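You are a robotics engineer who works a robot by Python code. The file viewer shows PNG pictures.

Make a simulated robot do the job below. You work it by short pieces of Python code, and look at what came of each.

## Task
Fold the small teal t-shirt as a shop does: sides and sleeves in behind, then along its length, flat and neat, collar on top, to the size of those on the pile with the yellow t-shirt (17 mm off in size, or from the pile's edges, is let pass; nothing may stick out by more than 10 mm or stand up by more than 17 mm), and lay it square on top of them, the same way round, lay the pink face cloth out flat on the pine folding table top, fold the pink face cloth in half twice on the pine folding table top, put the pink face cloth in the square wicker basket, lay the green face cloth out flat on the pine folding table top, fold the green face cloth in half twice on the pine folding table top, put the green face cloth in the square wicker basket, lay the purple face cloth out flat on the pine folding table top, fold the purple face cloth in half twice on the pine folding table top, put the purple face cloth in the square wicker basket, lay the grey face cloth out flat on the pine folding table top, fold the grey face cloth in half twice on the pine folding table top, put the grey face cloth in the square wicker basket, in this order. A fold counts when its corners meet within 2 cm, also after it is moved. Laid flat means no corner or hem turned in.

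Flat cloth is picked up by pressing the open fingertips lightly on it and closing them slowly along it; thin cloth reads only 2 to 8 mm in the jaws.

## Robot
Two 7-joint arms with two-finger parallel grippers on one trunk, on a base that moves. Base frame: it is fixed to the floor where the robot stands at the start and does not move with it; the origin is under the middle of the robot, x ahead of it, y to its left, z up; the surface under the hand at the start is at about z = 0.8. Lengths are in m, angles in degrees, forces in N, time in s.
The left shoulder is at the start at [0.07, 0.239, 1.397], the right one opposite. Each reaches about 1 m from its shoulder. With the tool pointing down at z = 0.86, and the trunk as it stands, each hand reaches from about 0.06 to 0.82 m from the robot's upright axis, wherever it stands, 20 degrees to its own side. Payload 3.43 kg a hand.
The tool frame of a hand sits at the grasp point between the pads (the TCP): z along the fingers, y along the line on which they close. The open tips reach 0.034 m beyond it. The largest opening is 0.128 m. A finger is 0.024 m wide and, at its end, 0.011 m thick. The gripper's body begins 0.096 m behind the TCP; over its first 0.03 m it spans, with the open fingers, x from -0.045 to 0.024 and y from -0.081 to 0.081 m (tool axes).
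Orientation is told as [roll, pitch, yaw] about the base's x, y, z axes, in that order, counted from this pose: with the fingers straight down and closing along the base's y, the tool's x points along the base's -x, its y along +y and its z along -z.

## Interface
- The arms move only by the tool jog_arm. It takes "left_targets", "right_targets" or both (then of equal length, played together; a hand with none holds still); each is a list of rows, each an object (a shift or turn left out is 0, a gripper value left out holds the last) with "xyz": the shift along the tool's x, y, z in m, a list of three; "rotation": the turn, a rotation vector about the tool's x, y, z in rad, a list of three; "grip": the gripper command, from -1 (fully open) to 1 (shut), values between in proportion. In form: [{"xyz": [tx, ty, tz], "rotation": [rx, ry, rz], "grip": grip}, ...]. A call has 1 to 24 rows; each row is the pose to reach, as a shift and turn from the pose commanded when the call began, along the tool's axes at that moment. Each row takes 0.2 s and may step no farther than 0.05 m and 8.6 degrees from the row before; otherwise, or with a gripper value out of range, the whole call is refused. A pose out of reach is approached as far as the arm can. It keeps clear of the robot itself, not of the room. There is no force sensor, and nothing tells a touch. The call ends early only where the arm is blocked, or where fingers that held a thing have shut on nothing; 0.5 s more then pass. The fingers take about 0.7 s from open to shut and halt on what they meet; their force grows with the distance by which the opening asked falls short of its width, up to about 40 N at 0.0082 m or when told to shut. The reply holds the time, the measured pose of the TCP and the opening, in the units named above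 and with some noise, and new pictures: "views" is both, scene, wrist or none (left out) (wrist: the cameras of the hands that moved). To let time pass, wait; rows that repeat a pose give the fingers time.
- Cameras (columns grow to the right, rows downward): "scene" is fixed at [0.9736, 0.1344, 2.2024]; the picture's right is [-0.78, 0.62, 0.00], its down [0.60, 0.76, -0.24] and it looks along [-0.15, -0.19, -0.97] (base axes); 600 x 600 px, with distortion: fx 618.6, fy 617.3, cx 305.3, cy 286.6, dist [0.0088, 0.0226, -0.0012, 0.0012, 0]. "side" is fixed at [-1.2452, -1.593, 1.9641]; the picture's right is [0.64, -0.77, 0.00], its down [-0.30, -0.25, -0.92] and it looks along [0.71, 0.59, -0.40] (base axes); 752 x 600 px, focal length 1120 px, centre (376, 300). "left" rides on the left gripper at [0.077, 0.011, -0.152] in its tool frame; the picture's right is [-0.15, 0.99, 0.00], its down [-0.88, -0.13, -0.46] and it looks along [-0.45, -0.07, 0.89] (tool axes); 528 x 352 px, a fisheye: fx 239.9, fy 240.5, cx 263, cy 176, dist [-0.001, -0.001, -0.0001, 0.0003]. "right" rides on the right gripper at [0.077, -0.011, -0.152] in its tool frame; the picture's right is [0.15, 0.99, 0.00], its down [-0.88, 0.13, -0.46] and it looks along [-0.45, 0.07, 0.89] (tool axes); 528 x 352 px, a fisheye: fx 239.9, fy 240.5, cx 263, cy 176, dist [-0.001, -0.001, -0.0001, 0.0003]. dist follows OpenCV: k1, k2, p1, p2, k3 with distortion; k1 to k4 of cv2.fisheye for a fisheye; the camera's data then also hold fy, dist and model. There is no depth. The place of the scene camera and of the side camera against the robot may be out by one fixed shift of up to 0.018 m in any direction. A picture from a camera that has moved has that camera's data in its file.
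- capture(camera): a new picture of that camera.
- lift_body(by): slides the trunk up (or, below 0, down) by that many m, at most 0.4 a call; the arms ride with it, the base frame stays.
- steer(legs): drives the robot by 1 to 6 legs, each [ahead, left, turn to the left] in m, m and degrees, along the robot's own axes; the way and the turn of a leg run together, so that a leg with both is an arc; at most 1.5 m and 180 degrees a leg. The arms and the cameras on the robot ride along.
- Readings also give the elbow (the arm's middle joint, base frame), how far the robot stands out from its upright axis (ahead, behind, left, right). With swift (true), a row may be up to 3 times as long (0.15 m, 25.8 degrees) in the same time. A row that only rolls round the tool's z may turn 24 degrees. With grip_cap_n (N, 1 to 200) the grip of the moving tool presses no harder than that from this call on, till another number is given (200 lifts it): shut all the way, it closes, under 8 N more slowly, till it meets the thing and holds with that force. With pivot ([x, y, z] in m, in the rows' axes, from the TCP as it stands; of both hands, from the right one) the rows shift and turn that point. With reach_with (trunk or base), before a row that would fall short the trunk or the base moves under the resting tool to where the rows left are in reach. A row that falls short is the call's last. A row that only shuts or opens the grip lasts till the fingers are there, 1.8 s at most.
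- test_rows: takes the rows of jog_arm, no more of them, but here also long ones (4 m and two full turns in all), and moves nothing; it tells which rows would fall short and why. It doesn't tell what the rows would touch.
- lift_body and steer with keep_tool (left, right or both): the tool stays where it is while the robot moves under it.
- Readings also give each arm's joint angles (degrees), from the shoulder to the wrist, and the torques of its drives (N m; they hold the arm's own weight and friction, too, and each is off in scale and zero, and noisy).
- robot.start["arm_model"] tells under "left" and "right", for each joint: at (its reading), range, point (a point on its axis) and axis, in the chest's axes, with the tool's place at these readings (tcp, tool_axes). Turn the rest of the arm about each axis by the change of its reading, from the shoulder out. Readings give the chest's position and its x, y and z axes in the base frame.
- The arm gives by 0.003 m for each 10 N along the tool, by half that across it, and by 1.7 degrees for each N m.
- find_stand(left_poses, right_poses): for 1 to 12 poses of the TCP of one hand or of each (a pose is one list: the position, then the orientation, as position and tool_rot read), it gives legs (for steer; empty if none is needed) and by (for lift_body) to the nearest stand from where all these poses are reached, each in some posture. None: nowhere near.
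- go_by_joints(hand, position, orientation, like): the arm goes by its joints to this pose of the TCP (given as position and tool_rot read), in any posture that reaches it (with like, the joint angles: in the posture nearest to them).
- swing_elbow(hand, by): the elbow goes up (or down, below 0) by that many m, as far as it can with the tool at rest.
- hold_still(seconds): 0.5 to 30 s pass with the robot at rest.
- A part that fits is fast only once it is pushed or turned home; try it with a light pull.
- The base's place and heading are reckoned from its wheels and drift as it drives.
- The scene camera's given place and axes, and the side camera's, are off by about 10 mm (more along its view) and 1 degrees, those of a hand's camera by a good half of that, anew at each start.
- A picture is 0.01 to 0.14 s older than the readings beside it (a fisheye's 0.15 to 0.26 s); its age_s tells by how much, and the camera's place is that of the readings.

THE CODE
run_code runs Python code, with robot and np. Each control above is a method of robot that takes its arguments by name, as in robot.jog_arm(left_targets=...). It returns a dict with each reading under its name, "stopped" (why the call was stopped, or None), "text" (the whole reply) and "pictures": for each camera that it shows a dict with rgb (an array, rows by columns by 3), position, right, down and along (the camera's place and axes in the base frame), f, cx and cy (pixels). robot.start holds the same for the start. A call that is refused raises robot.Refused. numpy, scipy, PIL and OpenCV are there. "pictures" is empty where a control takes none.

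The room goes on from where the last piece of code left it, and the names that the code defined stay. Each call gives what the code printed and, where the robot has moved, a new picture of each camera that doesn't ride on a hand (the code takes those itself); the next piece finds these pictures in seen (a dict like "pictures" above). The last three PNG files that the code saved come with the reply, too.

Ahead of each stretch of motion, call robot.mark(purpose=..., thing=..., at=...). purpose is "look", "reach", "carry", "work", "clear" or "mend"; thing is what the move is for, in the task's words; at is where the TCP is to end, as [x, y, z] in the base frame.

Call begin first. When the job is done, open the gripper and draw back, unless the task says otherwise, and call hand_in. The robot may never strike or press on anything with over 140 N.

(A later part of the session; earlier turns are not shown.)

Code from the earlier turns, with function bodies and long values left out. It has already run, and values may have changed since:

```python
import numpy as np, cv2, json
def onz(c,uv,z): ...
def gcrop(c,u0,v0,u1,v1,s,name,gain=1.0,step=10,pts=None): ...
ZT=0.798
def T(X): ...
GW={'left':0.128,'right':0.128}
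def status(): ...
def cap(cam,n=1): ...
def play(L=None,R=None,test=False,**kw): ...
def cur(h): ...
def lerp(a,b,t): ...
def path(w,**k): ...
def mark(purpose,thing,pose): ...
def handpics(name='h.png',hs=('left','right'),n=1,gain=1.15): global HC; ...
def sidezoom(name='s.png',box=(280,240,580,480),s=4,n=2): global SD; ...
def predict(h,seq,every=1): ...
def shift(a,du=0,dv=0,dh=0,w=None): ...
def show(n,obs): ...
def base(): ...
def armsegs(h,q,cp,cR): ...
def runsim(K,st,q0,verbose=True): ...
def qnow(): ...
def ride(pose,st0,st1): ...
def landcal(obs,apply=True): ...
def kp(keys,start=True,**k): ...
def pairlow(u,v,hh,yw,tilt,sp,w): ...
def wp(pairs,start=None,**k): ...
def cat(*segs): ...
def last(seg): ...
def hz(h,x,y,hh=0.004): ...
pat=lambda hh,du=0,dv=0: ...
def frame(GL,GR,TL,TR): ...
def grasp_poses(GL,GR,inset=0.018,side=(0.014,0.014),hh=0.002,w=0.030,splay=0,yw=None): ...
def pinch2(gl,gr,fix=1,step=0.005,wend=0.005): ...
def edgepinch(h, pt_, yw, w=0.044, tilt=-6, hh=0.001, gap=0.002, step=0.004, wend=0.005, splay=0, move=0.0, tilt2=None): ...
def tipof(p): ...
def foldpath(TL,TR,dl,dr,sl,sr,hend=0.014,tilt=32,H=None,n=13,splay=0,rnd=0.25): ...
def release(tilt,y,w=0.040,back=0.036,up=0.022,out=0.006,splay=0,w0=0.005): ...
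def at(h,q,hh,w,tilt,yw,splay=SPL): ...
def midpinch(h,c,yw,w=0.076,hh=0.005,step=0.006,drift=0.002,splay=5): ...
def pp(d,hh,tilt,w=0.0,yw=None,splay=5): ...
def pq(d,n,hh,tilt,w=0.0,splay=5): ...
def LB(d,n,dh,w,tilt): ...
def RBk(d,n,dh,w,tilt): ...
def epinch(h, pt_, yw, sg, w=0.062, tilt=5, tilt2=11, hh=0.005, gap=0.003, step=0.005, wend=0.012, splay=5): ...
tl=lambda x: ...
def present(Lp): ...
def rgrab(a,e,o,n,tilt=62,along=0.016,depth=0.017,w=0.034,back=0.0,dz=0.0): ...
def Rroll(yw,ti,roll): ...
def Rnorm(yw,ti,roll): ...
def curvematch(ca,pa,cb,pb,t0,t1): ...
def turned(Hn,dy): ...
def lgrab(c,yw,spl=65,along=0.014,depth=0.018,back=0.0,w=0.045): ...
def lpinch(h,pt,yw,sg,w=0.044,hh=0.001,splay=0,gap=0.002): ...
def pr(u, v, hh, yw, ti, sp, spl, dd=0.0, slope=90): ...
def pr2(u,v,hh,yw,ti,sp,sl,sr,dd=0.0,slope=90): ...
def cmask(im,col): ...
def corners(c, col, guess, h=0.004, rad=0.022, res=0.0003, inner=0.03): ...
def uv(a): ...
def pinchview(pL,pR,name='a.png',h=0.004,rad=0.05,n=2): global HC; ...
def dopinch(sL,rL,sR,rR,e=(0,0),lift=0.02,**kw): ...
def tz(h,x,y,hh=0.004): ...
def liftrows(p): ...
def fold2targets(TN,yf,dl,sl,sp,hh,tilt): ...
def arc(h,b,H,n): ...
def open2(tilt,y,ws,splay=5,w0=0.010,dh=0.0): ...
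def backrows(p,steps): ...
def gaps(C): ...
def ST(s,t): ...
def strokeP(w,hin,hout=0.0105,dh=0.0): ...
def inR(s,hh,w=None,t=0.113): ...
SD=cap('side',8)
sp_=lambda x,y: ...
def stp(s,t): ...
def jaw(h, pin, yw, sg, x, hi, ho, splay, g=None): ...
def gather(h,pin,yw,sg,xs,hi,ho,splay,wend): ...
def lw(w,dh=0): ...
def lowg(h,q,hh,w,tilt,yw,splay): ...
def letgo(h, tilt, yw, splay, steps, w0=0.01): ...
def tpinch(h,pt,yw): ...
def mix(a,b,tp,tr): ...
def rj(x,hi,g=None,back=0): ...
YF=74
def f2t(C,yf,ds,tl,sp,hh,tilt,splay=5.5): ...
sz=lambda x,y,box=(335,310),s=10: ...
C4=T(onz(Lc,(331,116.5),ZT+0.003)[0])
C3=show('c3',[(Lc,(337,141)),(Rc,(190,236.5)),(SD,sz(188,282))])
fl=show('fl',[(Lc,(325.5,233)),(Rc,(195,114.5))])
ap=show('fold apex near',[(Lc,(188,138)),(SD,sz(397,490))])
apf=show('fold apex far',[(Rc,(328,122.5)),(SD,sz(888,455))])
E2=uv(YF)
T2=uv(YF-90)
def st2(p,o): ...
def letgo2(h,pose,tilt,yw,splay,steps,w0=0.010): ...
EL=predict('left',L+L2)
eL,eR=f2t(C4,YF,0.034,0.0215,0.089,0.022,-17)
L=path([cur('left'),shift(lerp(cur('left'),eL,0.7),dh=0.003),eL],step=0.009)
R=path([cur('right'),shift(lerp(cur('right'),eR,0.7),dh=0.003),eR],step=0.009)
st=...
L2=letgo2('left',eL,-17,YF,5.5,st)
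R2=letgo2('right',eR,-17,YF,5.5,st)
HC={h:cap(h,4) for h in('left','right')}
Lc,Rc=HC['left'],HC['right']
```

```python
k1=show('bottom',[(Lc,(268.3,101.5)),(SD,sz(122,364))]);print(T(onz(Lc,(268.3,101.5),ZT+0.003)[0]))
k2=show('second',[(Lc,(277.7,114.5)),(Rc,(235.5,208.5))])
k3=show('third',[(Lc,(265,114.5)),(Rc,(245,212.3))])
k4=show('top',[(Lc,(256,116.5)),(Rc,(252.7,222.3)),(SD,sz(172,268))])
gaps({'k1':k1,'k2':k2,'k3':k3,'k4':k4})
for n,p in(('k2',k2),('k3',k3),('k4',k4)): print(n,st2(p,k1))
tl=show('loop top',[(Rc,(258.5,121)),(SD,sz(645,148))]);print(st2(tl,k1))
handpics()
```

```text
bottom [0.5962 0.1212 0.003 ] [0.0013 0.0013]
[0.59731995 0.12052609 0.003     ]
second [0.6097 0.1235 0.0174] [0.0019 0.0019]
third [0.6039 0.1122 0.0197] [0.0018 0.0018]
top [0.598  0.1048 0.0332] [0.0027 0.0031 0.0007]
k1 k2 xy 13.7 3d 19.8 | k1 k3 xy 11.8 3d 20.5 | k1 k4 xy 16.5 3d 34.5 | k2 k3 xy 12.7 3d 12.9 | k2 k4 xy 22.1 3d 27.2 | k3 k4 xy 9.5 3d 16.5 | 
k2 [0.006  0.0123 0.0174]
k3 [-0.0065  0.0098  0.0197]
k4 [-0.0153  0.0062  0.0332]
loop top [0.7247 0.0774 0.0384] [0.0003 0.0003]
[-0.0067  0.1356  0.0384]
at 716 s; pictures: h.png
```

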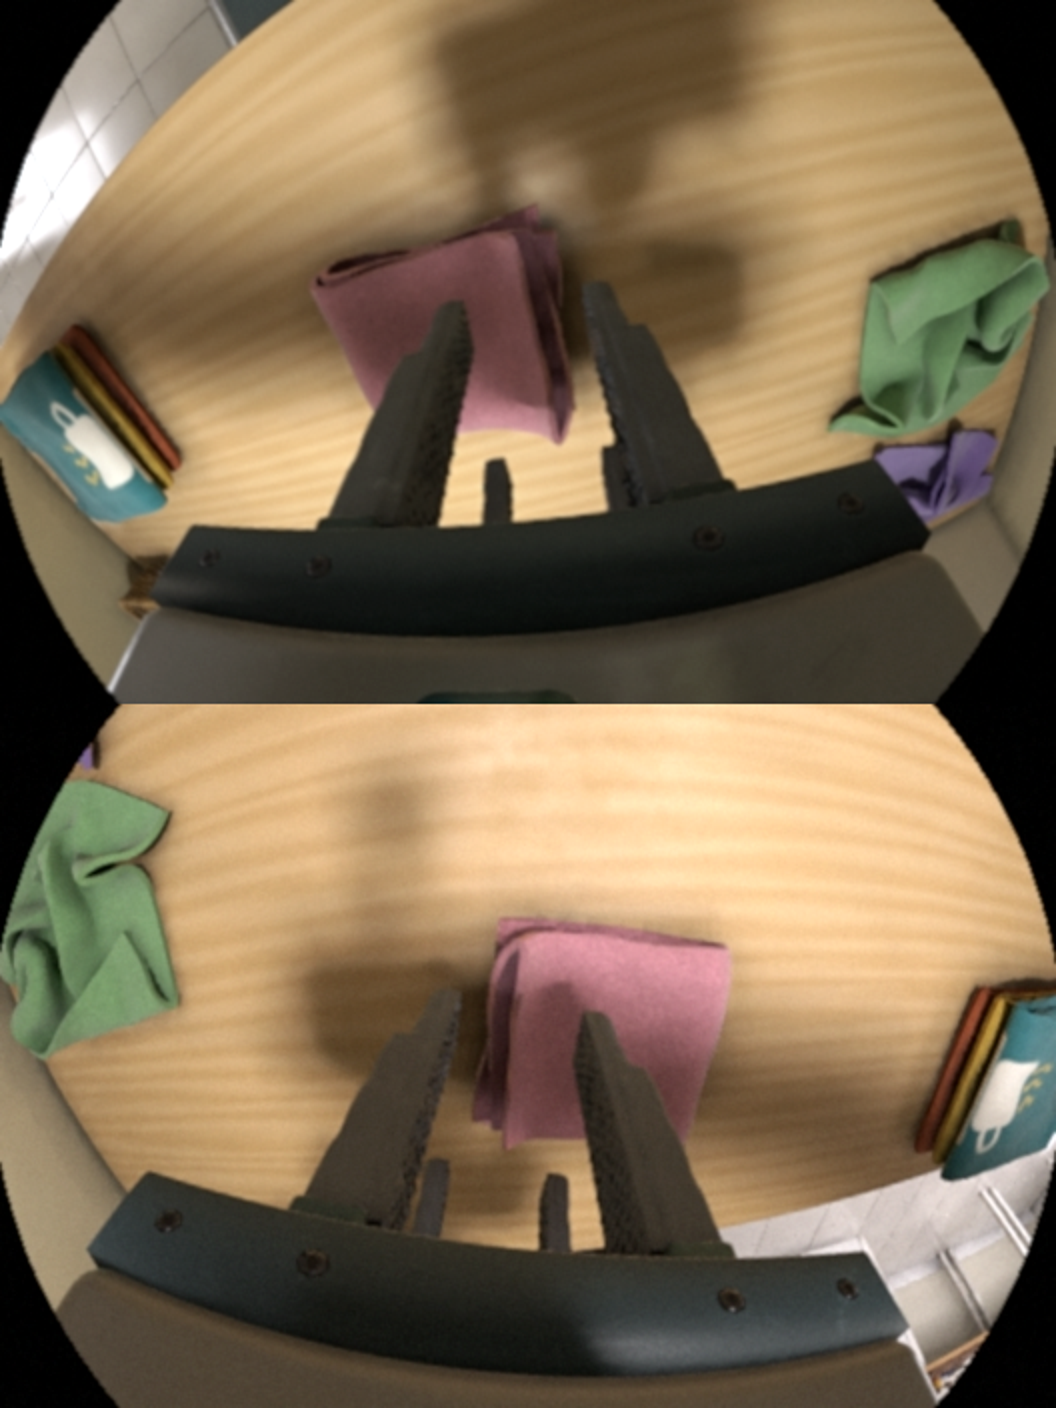

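```python
K1=np.array([0.5968,0.1208]);E2=uv(75);T2=uv(-15)
def kp_(s,t): return K1+E2*s+T2*t
xs=[0.052,0.047,0.042,0.037,0.032,0.027,0.022,0.018]
sR,rR=gather('right',kp_(-0.046,0.072),75,+1,xs,0.0175,[0.0150,0.0150,0.0152,0.0155,0.0158,0.0161,0.0164,0.0167],2,0.011)
parkL=at('left',kp_(-0.10,-0.075),0.10,0.046,4,60,6)
apx=at('right',kp_(-0.056,0.072),0.080,0,-6,75,2);endR=at('right',kp_(-0.029,0.072),0.023,0,-17,75,2)
runsim([('now',(cur('left'),cur('right'))),('start',(parkL,sR)),('shut',(parkL,rR[-1])),('apex',(parkL,apx)),('end',(parkL,endR)),('off',(parkL,at('right',kp_(0.005,0.072),0.04,0,-10,75,2)))],base(),qnow())
for px in [(266,116),(272,140),(278,160),(283,183),(286,202)]:
    print(px,[ (hh,st2(T(onz(Lc,px,ZT+hh)[0]),np.array([*K1,0]))[:2].tolist()) for hh in(0.016,0.024)])
for px in [(258,120),(264,155),(270,185),(276,210)]:
    print(px,[ (hh,st2(T(onz(Lc,px,ZT+hh)[0]),np.array([*K1,0]))[:2].tolist()) for hh in(0.026,0.034)])
```

```text
now    | l el [0.5  0.45 0.39] q [55, 37, -87, 114, 53, -81, 63]  | r el [ 0.62 -0.19  0.5 ] q [78, -5, -115, 65, 95, -66, -93]  gap 0.031
start  | l el [0.52 0.37 0.36] q [53, 26, -96, 130, 44, -97, 73]  | r el [ 0.61 -0.18  0.47] q [74, -7, -121, 70, 86, -61, -84]  gap 0.094
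shut   | l el [0.52 0.37 0.36] q [53, 26, -96, 130, 44, -97, 73]  | r el [ 0.61 -0.2   0.47] q [75, -4, -121, 74, 85, -60, -81]  gap 0.094
apex   | l el [0.52 0.37 0.36] q [53, 26, -96, 130, 44, -97, 73]  | r el [ 0.62 -0.22  0.52] q [81, -3, -120, 81, 89, -65, -79]  gap 0.096
end    | l el [0.52 0.37 0.36] q [53, 26, -96, 130, 44, -97, 73]  | r el [ 0.58 -0.12  0.46] q [72, -16, -123, 55, 94, -75, -90]  gap 0.076
off    | l el [0.52 0.37 0.36] q [53, 26, -96, 130, 44, -97, 73]  | r el [ 0.59 -0.13  0.47] q [74, -15, -120, 58, 93, -70, -89]  gap 0.084
(266, 116) [(0.016, [-0.0042, 0.012]), (0.024, [-0.0036, 0.0094])]
(272, 140) [(0.016, [-0.0023, 0.0398]), (0.024, [-0.0017, 0.0362])]
(278, 160) [(0.016, [0.0007, 0.0651]), (0.024, [0.0011, 0.0607])]
(283, 183) [(0.016, [0.0024, 0.097]), (0.024, [0.0028, 0.0915])]
(286, 202) [(0.016, [0.0027, 0.1266]), (0.024, [0.0031, 0.12])]
(258, 120) [(0.026, [-0.012, 0.0116]), (0.034, [-0.0111, 0.0088])]
(264, 155) [(0.026, [-0.0126, 0.0513]), (0.034, [-0.0117, 0.0471])]
(270, 185) [(0.026, [-0.0122, 0.0907]), (0.034, [-0.0113, 0.0851])]
(276, 210) [(0.026, [-0.0105, 0.1293]), (0.034, [-0.0097, 0.1223])]
at 716 s; pictures: none, as the robot has not moved
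```

```python
mark('mend','pink face cloth',rR[-1])
L,R=wp([(mix(cur('left'),parkL,0.65,0.5),shift(mix(cur('right'),sR,0.4,0.6),dh=0.012)),(parkL,shift(sR,dh=0.022))],step=0.035)
R+= [shift(sR,dh=0.010),sR]+rR+[shift(rR[-1],dh=0.003),shift(rR[-1],dh=0.004),shift(rR[-1],dh=0.012),shift(rR[-1],*(-E2*0.001),0.026)]
r=play(L,R,grip_cap_n=8)
if r['stopped']: GW['right']=0.0;GW['left']=0.046
status();handpics(n=2);sidezoom(box=(335,310,455,400),s=10,n=3)
```

```text
left tcp [0.4942 0.0438 0.1331] err [-0.   0.4 -0.6] ori [-30.    0.   -7.3] w 0.0473 elbow [0.52 0.37 0.36] q [53, 26, -96, 132, 43, -98, 74]
right tcp [0.6568 0.0633 0.0773] err [-0.4  0.   0.1] ori [165.   -2.2   2.8] w 0.0151 elbow [ 0.62 -0.21  0.49] q [78, -3, -120, 79, 85, -62, -79]
t 721.7 stopped None chest z 1.3958
at 722 s; pictures: scene, side, h.png, s.png
```

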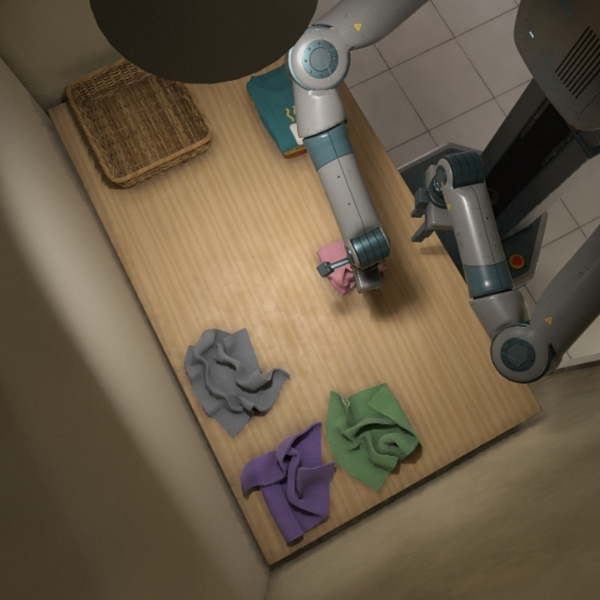

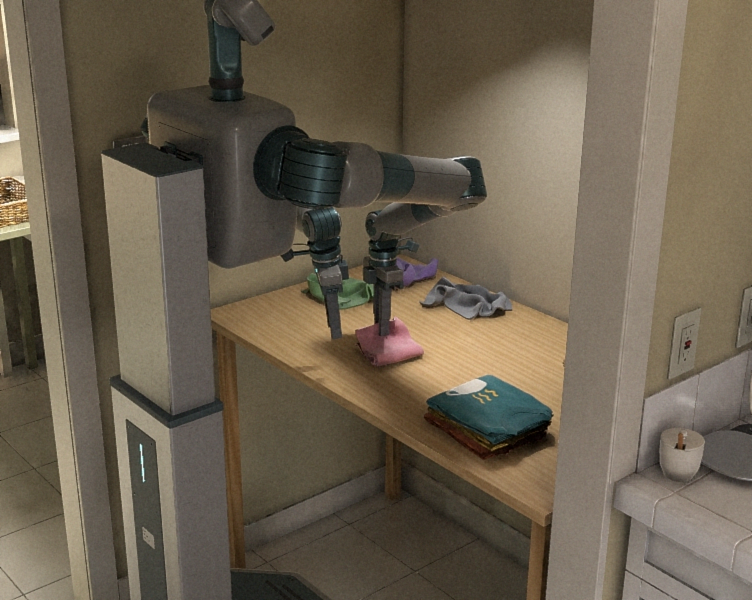

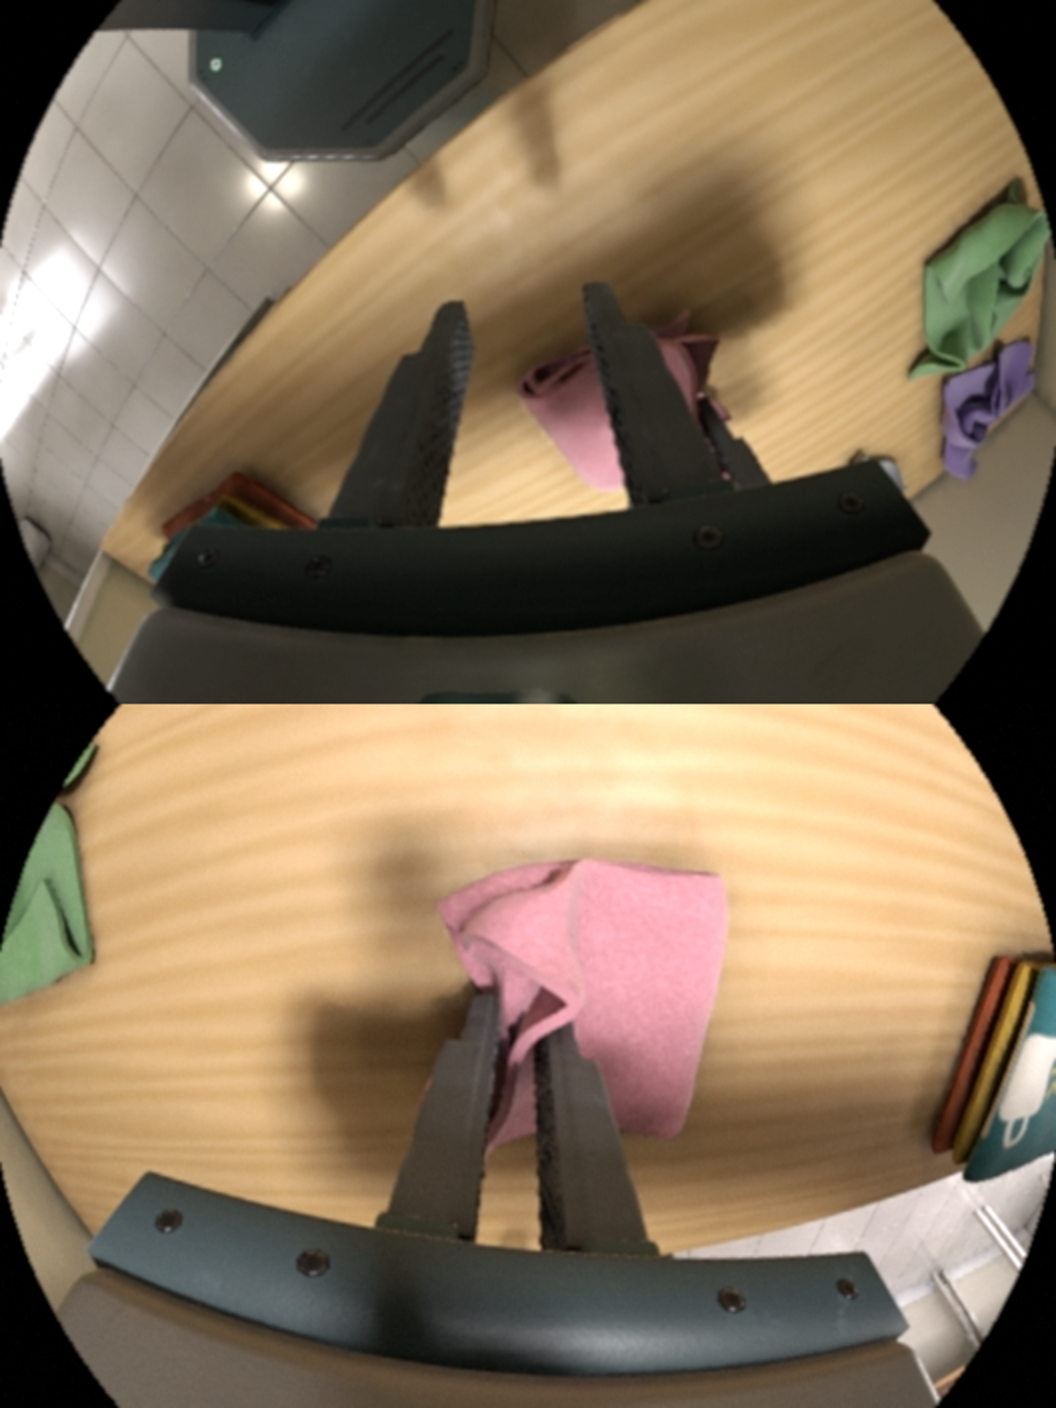

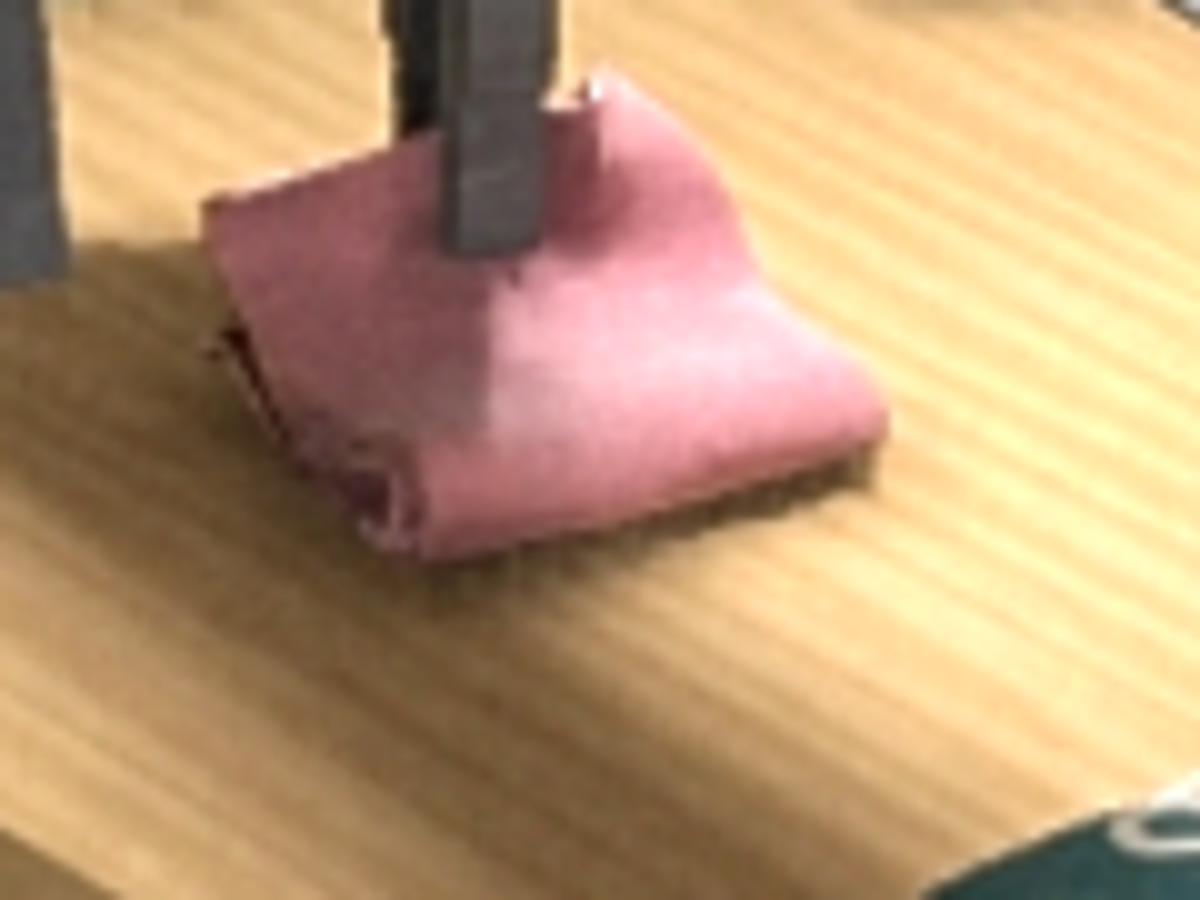

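```python
HC={h:cap(h,5) for h in('left','right')};Lc,Rc=HC['left'],HC['right']
gcrop(Lc,250,145,390,255,9,'l.png',2.0,10);gcrop(Rc,205,65,370,235,7,'r.png',1.25,10);SC=cap('scene',5);gcrop(SC,310,230,400,305,12,'a.png',1.7,10)
```

```text
at 722 s; pictures: l.png, r.png, a.png
```

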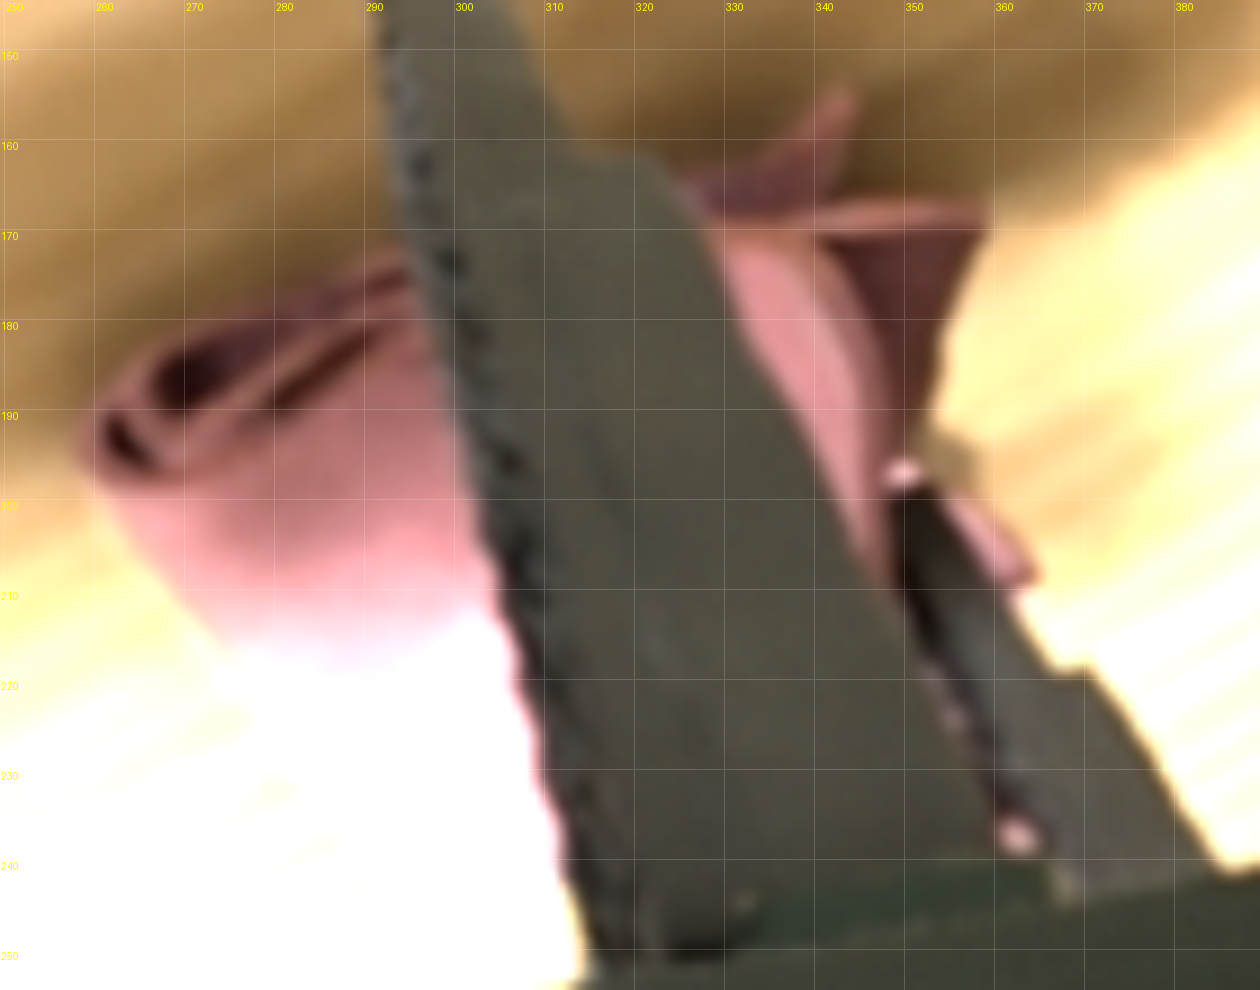

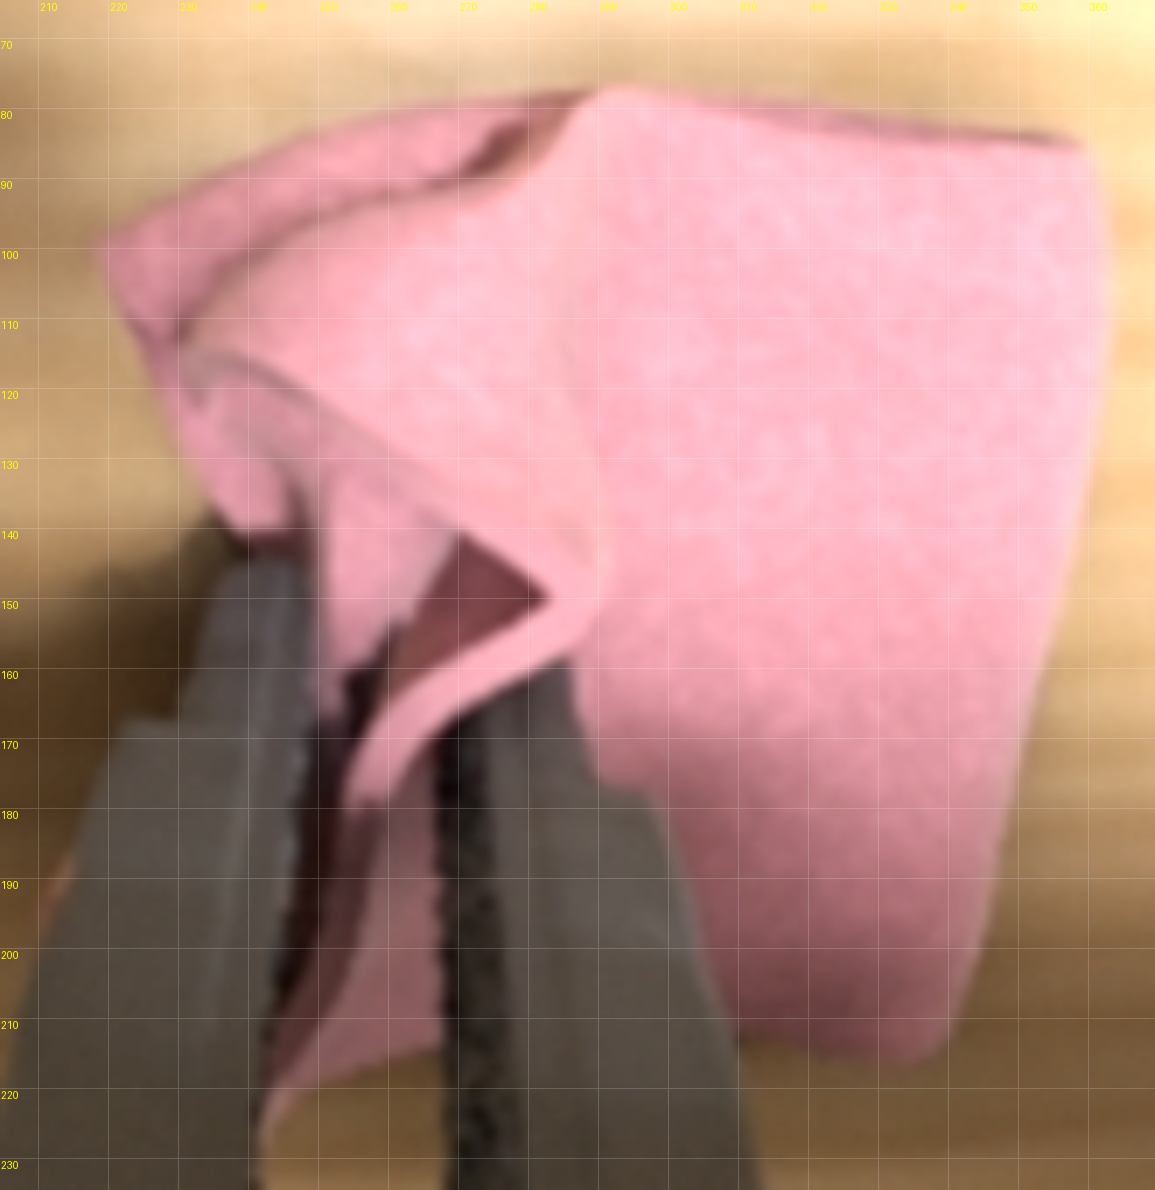

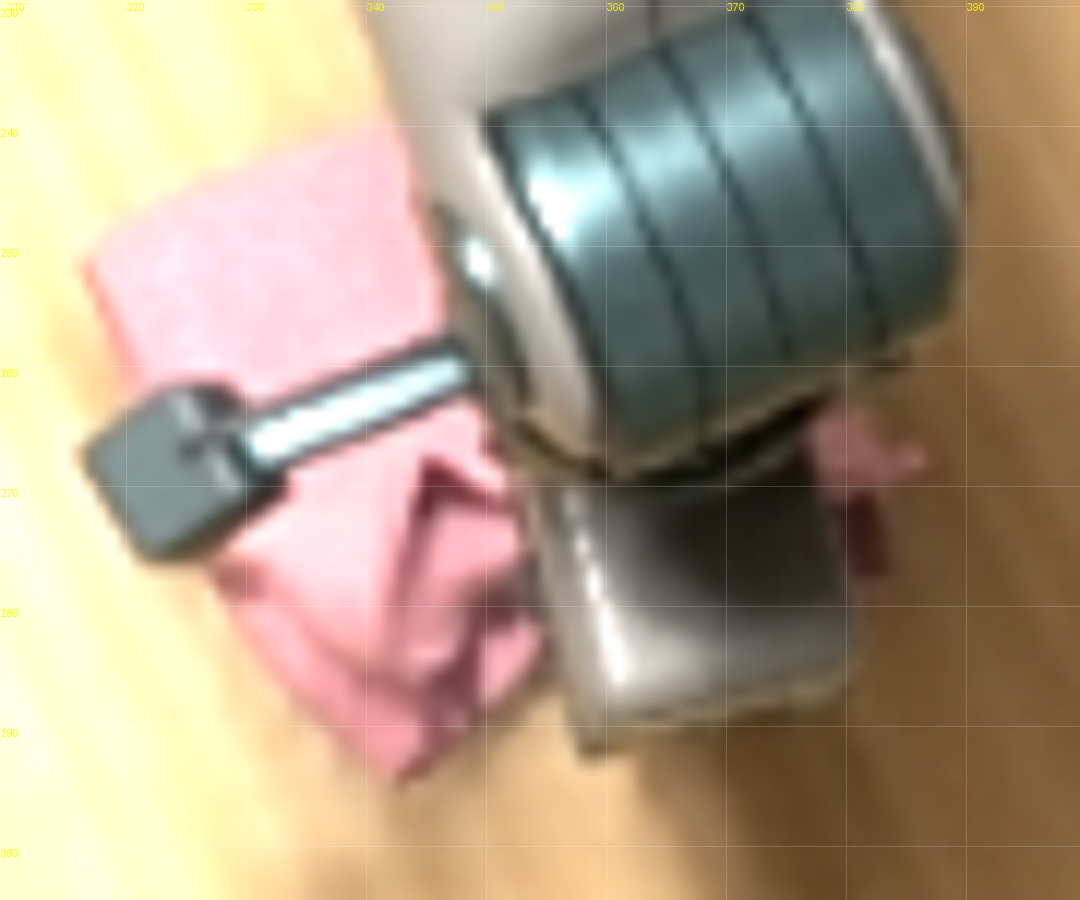

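```python
pin=kp_(-0.046,0.072)
def rj(x,hi,g=None): return jaw('right',pin,75,+1,x,hi,hi,2,g)
mark('mend','pink face cloth',rj(0.028,0.027))
r=play(None,[rj(0.015,0.034,0.0),rj(0.022,0.029),rj(0.028,0.027),rj(0.028,0.027)])
status();HC={h:cap(h,4) for h in('left','right')};Lc,Rc=HC['left'],HC['right']
gcrop(Lc,250,135,400,255,8,'l.png',2.0,10);gcrop(Rc,190,60,370,235,7,'r.png',1.25,10);sidezoom(box=(335,310,455,400),s=10,n=3)
```

```text
left tcp [0.4941 0.0438 0.133 ] err [-0.1  0.4 -0.7] ori [-30.    0.   -7.3] w 0.0473 elbow [0.52 0.37 0.36] q [53, 26, -96, 132, 43, -98, 74]
right tcp [0.6589 0.0713 0.0613] err [-0.3  0.3  0.3] ori [165.1   0.6   1.8] w 0.0284 elbow [ 0.62 -0.21  0.48] q [76, -3, -121, 78, 83, -58, -79]
t 722.9 stopped None chest z 1.3965
at 723 s; pictures: scene, side, l.png, r.png, s.png
```

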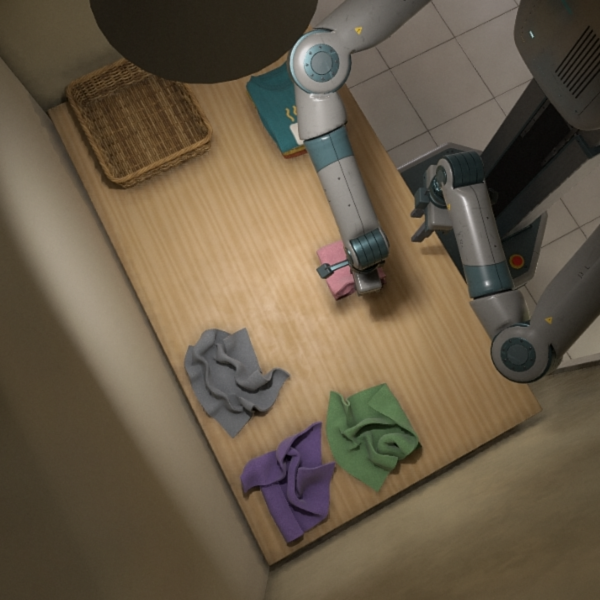

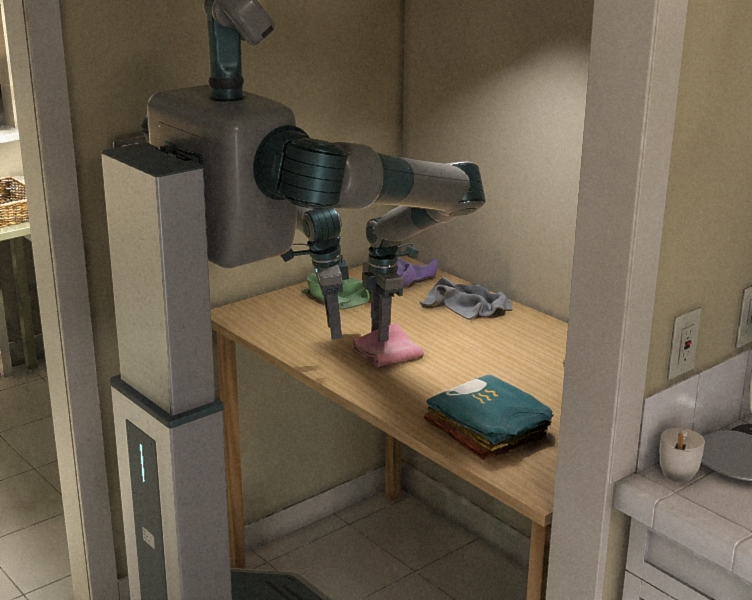

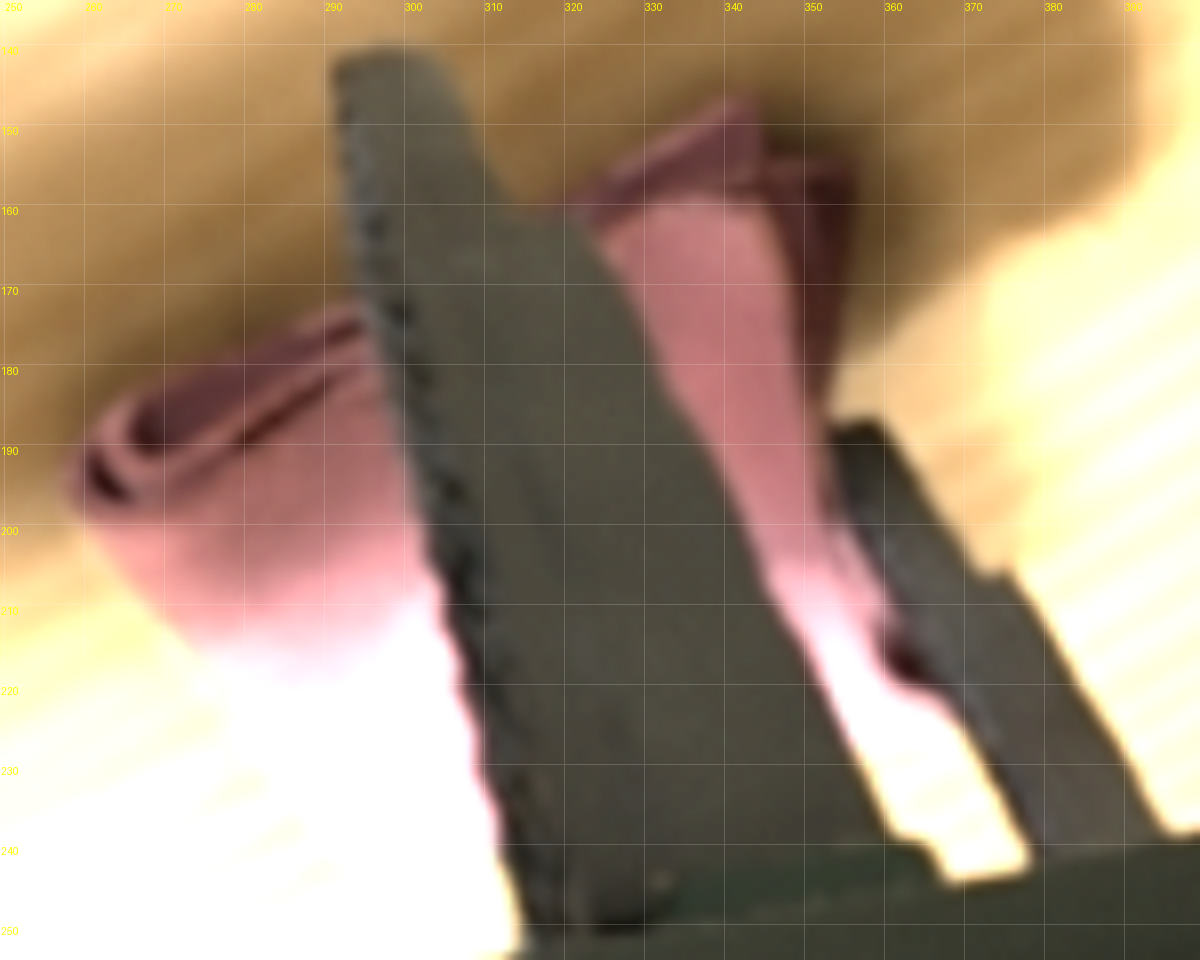

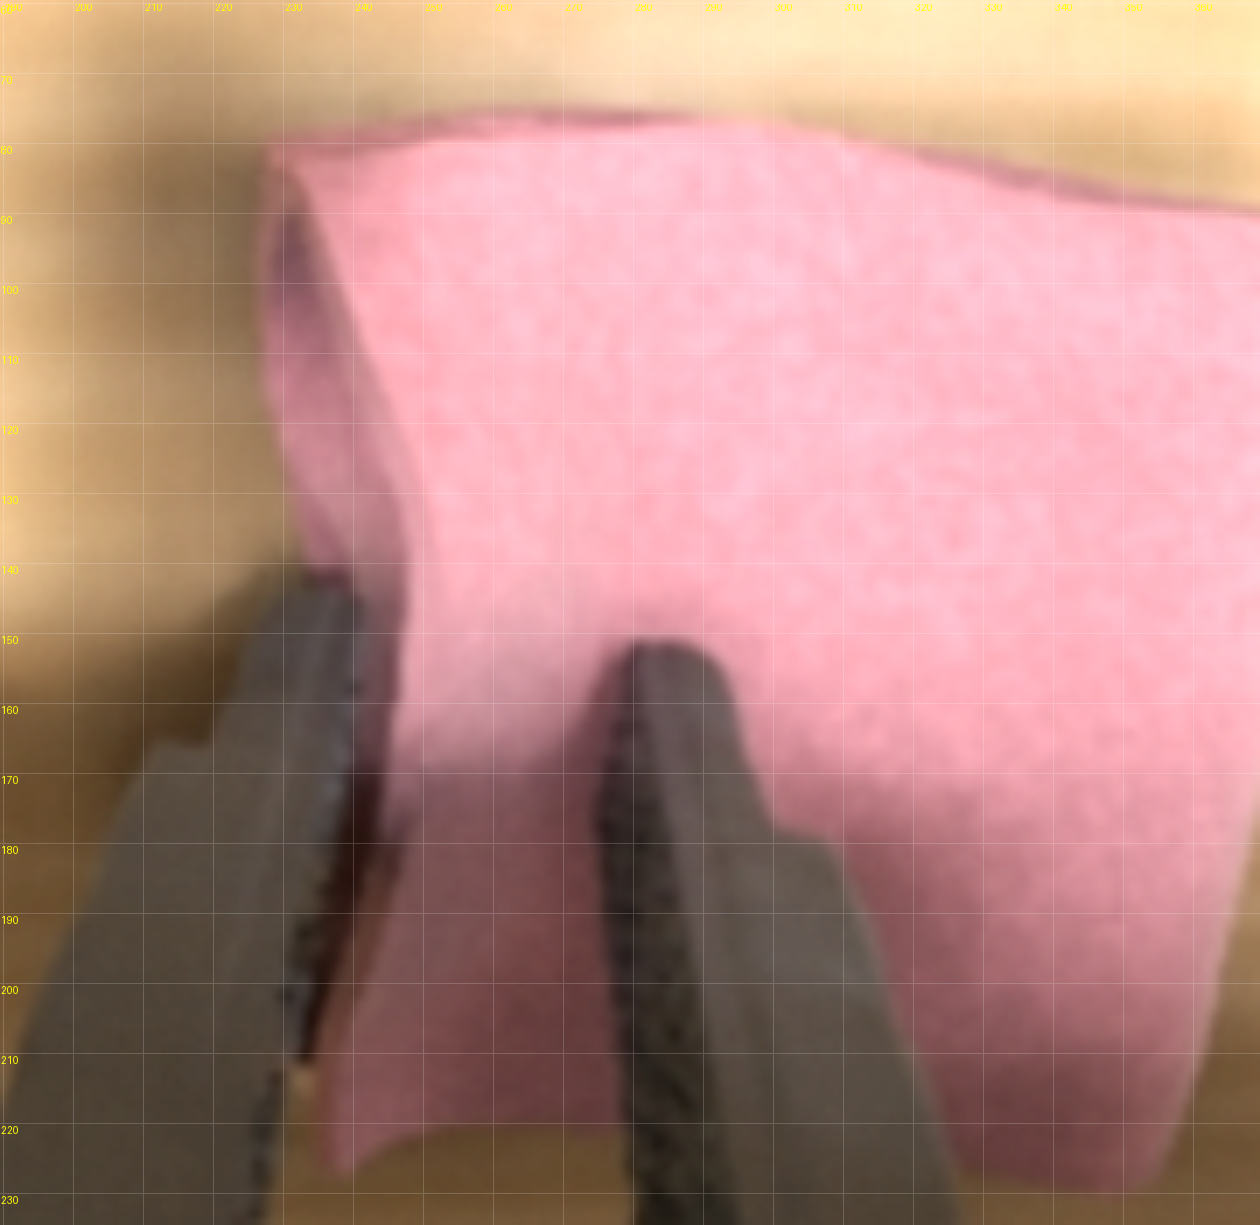

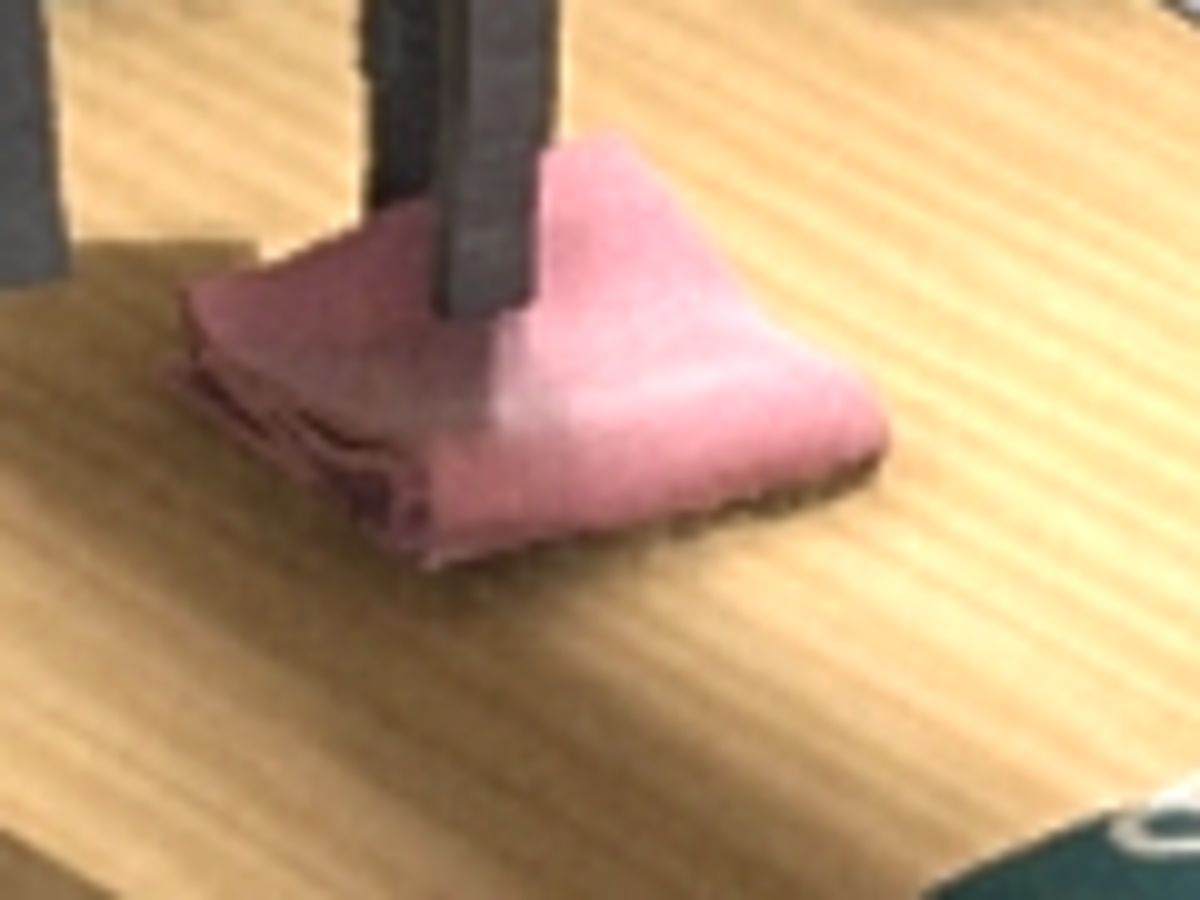

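```python
k1=show('bottom',[(Lc,(343,146.3)),(SD,sz(163,379))]);print(T(onz(Lc,(343,146.3),ZT+0.003)[0]))
k4=show('top',[(Lc,(344,159)),(Rc,(237,228)),(SD,sz(186,290))])
for hh in(0.012,0.016,0.02): print(hh,'second',st2(T(onz(Lc,(357,154.3),ZT+hh)[0]),k1),'third',st2(T(onz(Lc,(350.5,157),ZT+hh+0.003)[0]),k1))
print('top',st2(k4,k1),'tip',st2(tipof(cur('right')),k1))
gcrop(Lc,315,138,375,200,18,'l.png',2.8,10);SC=cap('scene',6);gcrop(SC,360,255,400,295,24,'a.png',2.4,10);gcrop(SD,345,330,375,360,32,'s.png',1.8,10)
```

```text
bottom [0.5985 0.1086 0.0032] [0.0011 0.0011]
[0.59992127 0.1083417  0.003     ]
top [0.5953 0.0974 0.0321] [0.0019 0.0015 0.0008]
0.012 second [0.0142 0.0157 0.012 ] third [0.0036 0.0136 0.015 ]
0.016 second [0.013  0.0128 0.016 ] third [0.0025 0.0107 0.019 ]
0.02 second [0.0118 0.0099 0.02  ] third [0.0015 0.0078 0.023 ]
top [-0.0116 -0.0002  0.0321] tip [-0.0207  0.0672  0.027 ]
at 723 s; pictures: l.png, a.png, s.png
```

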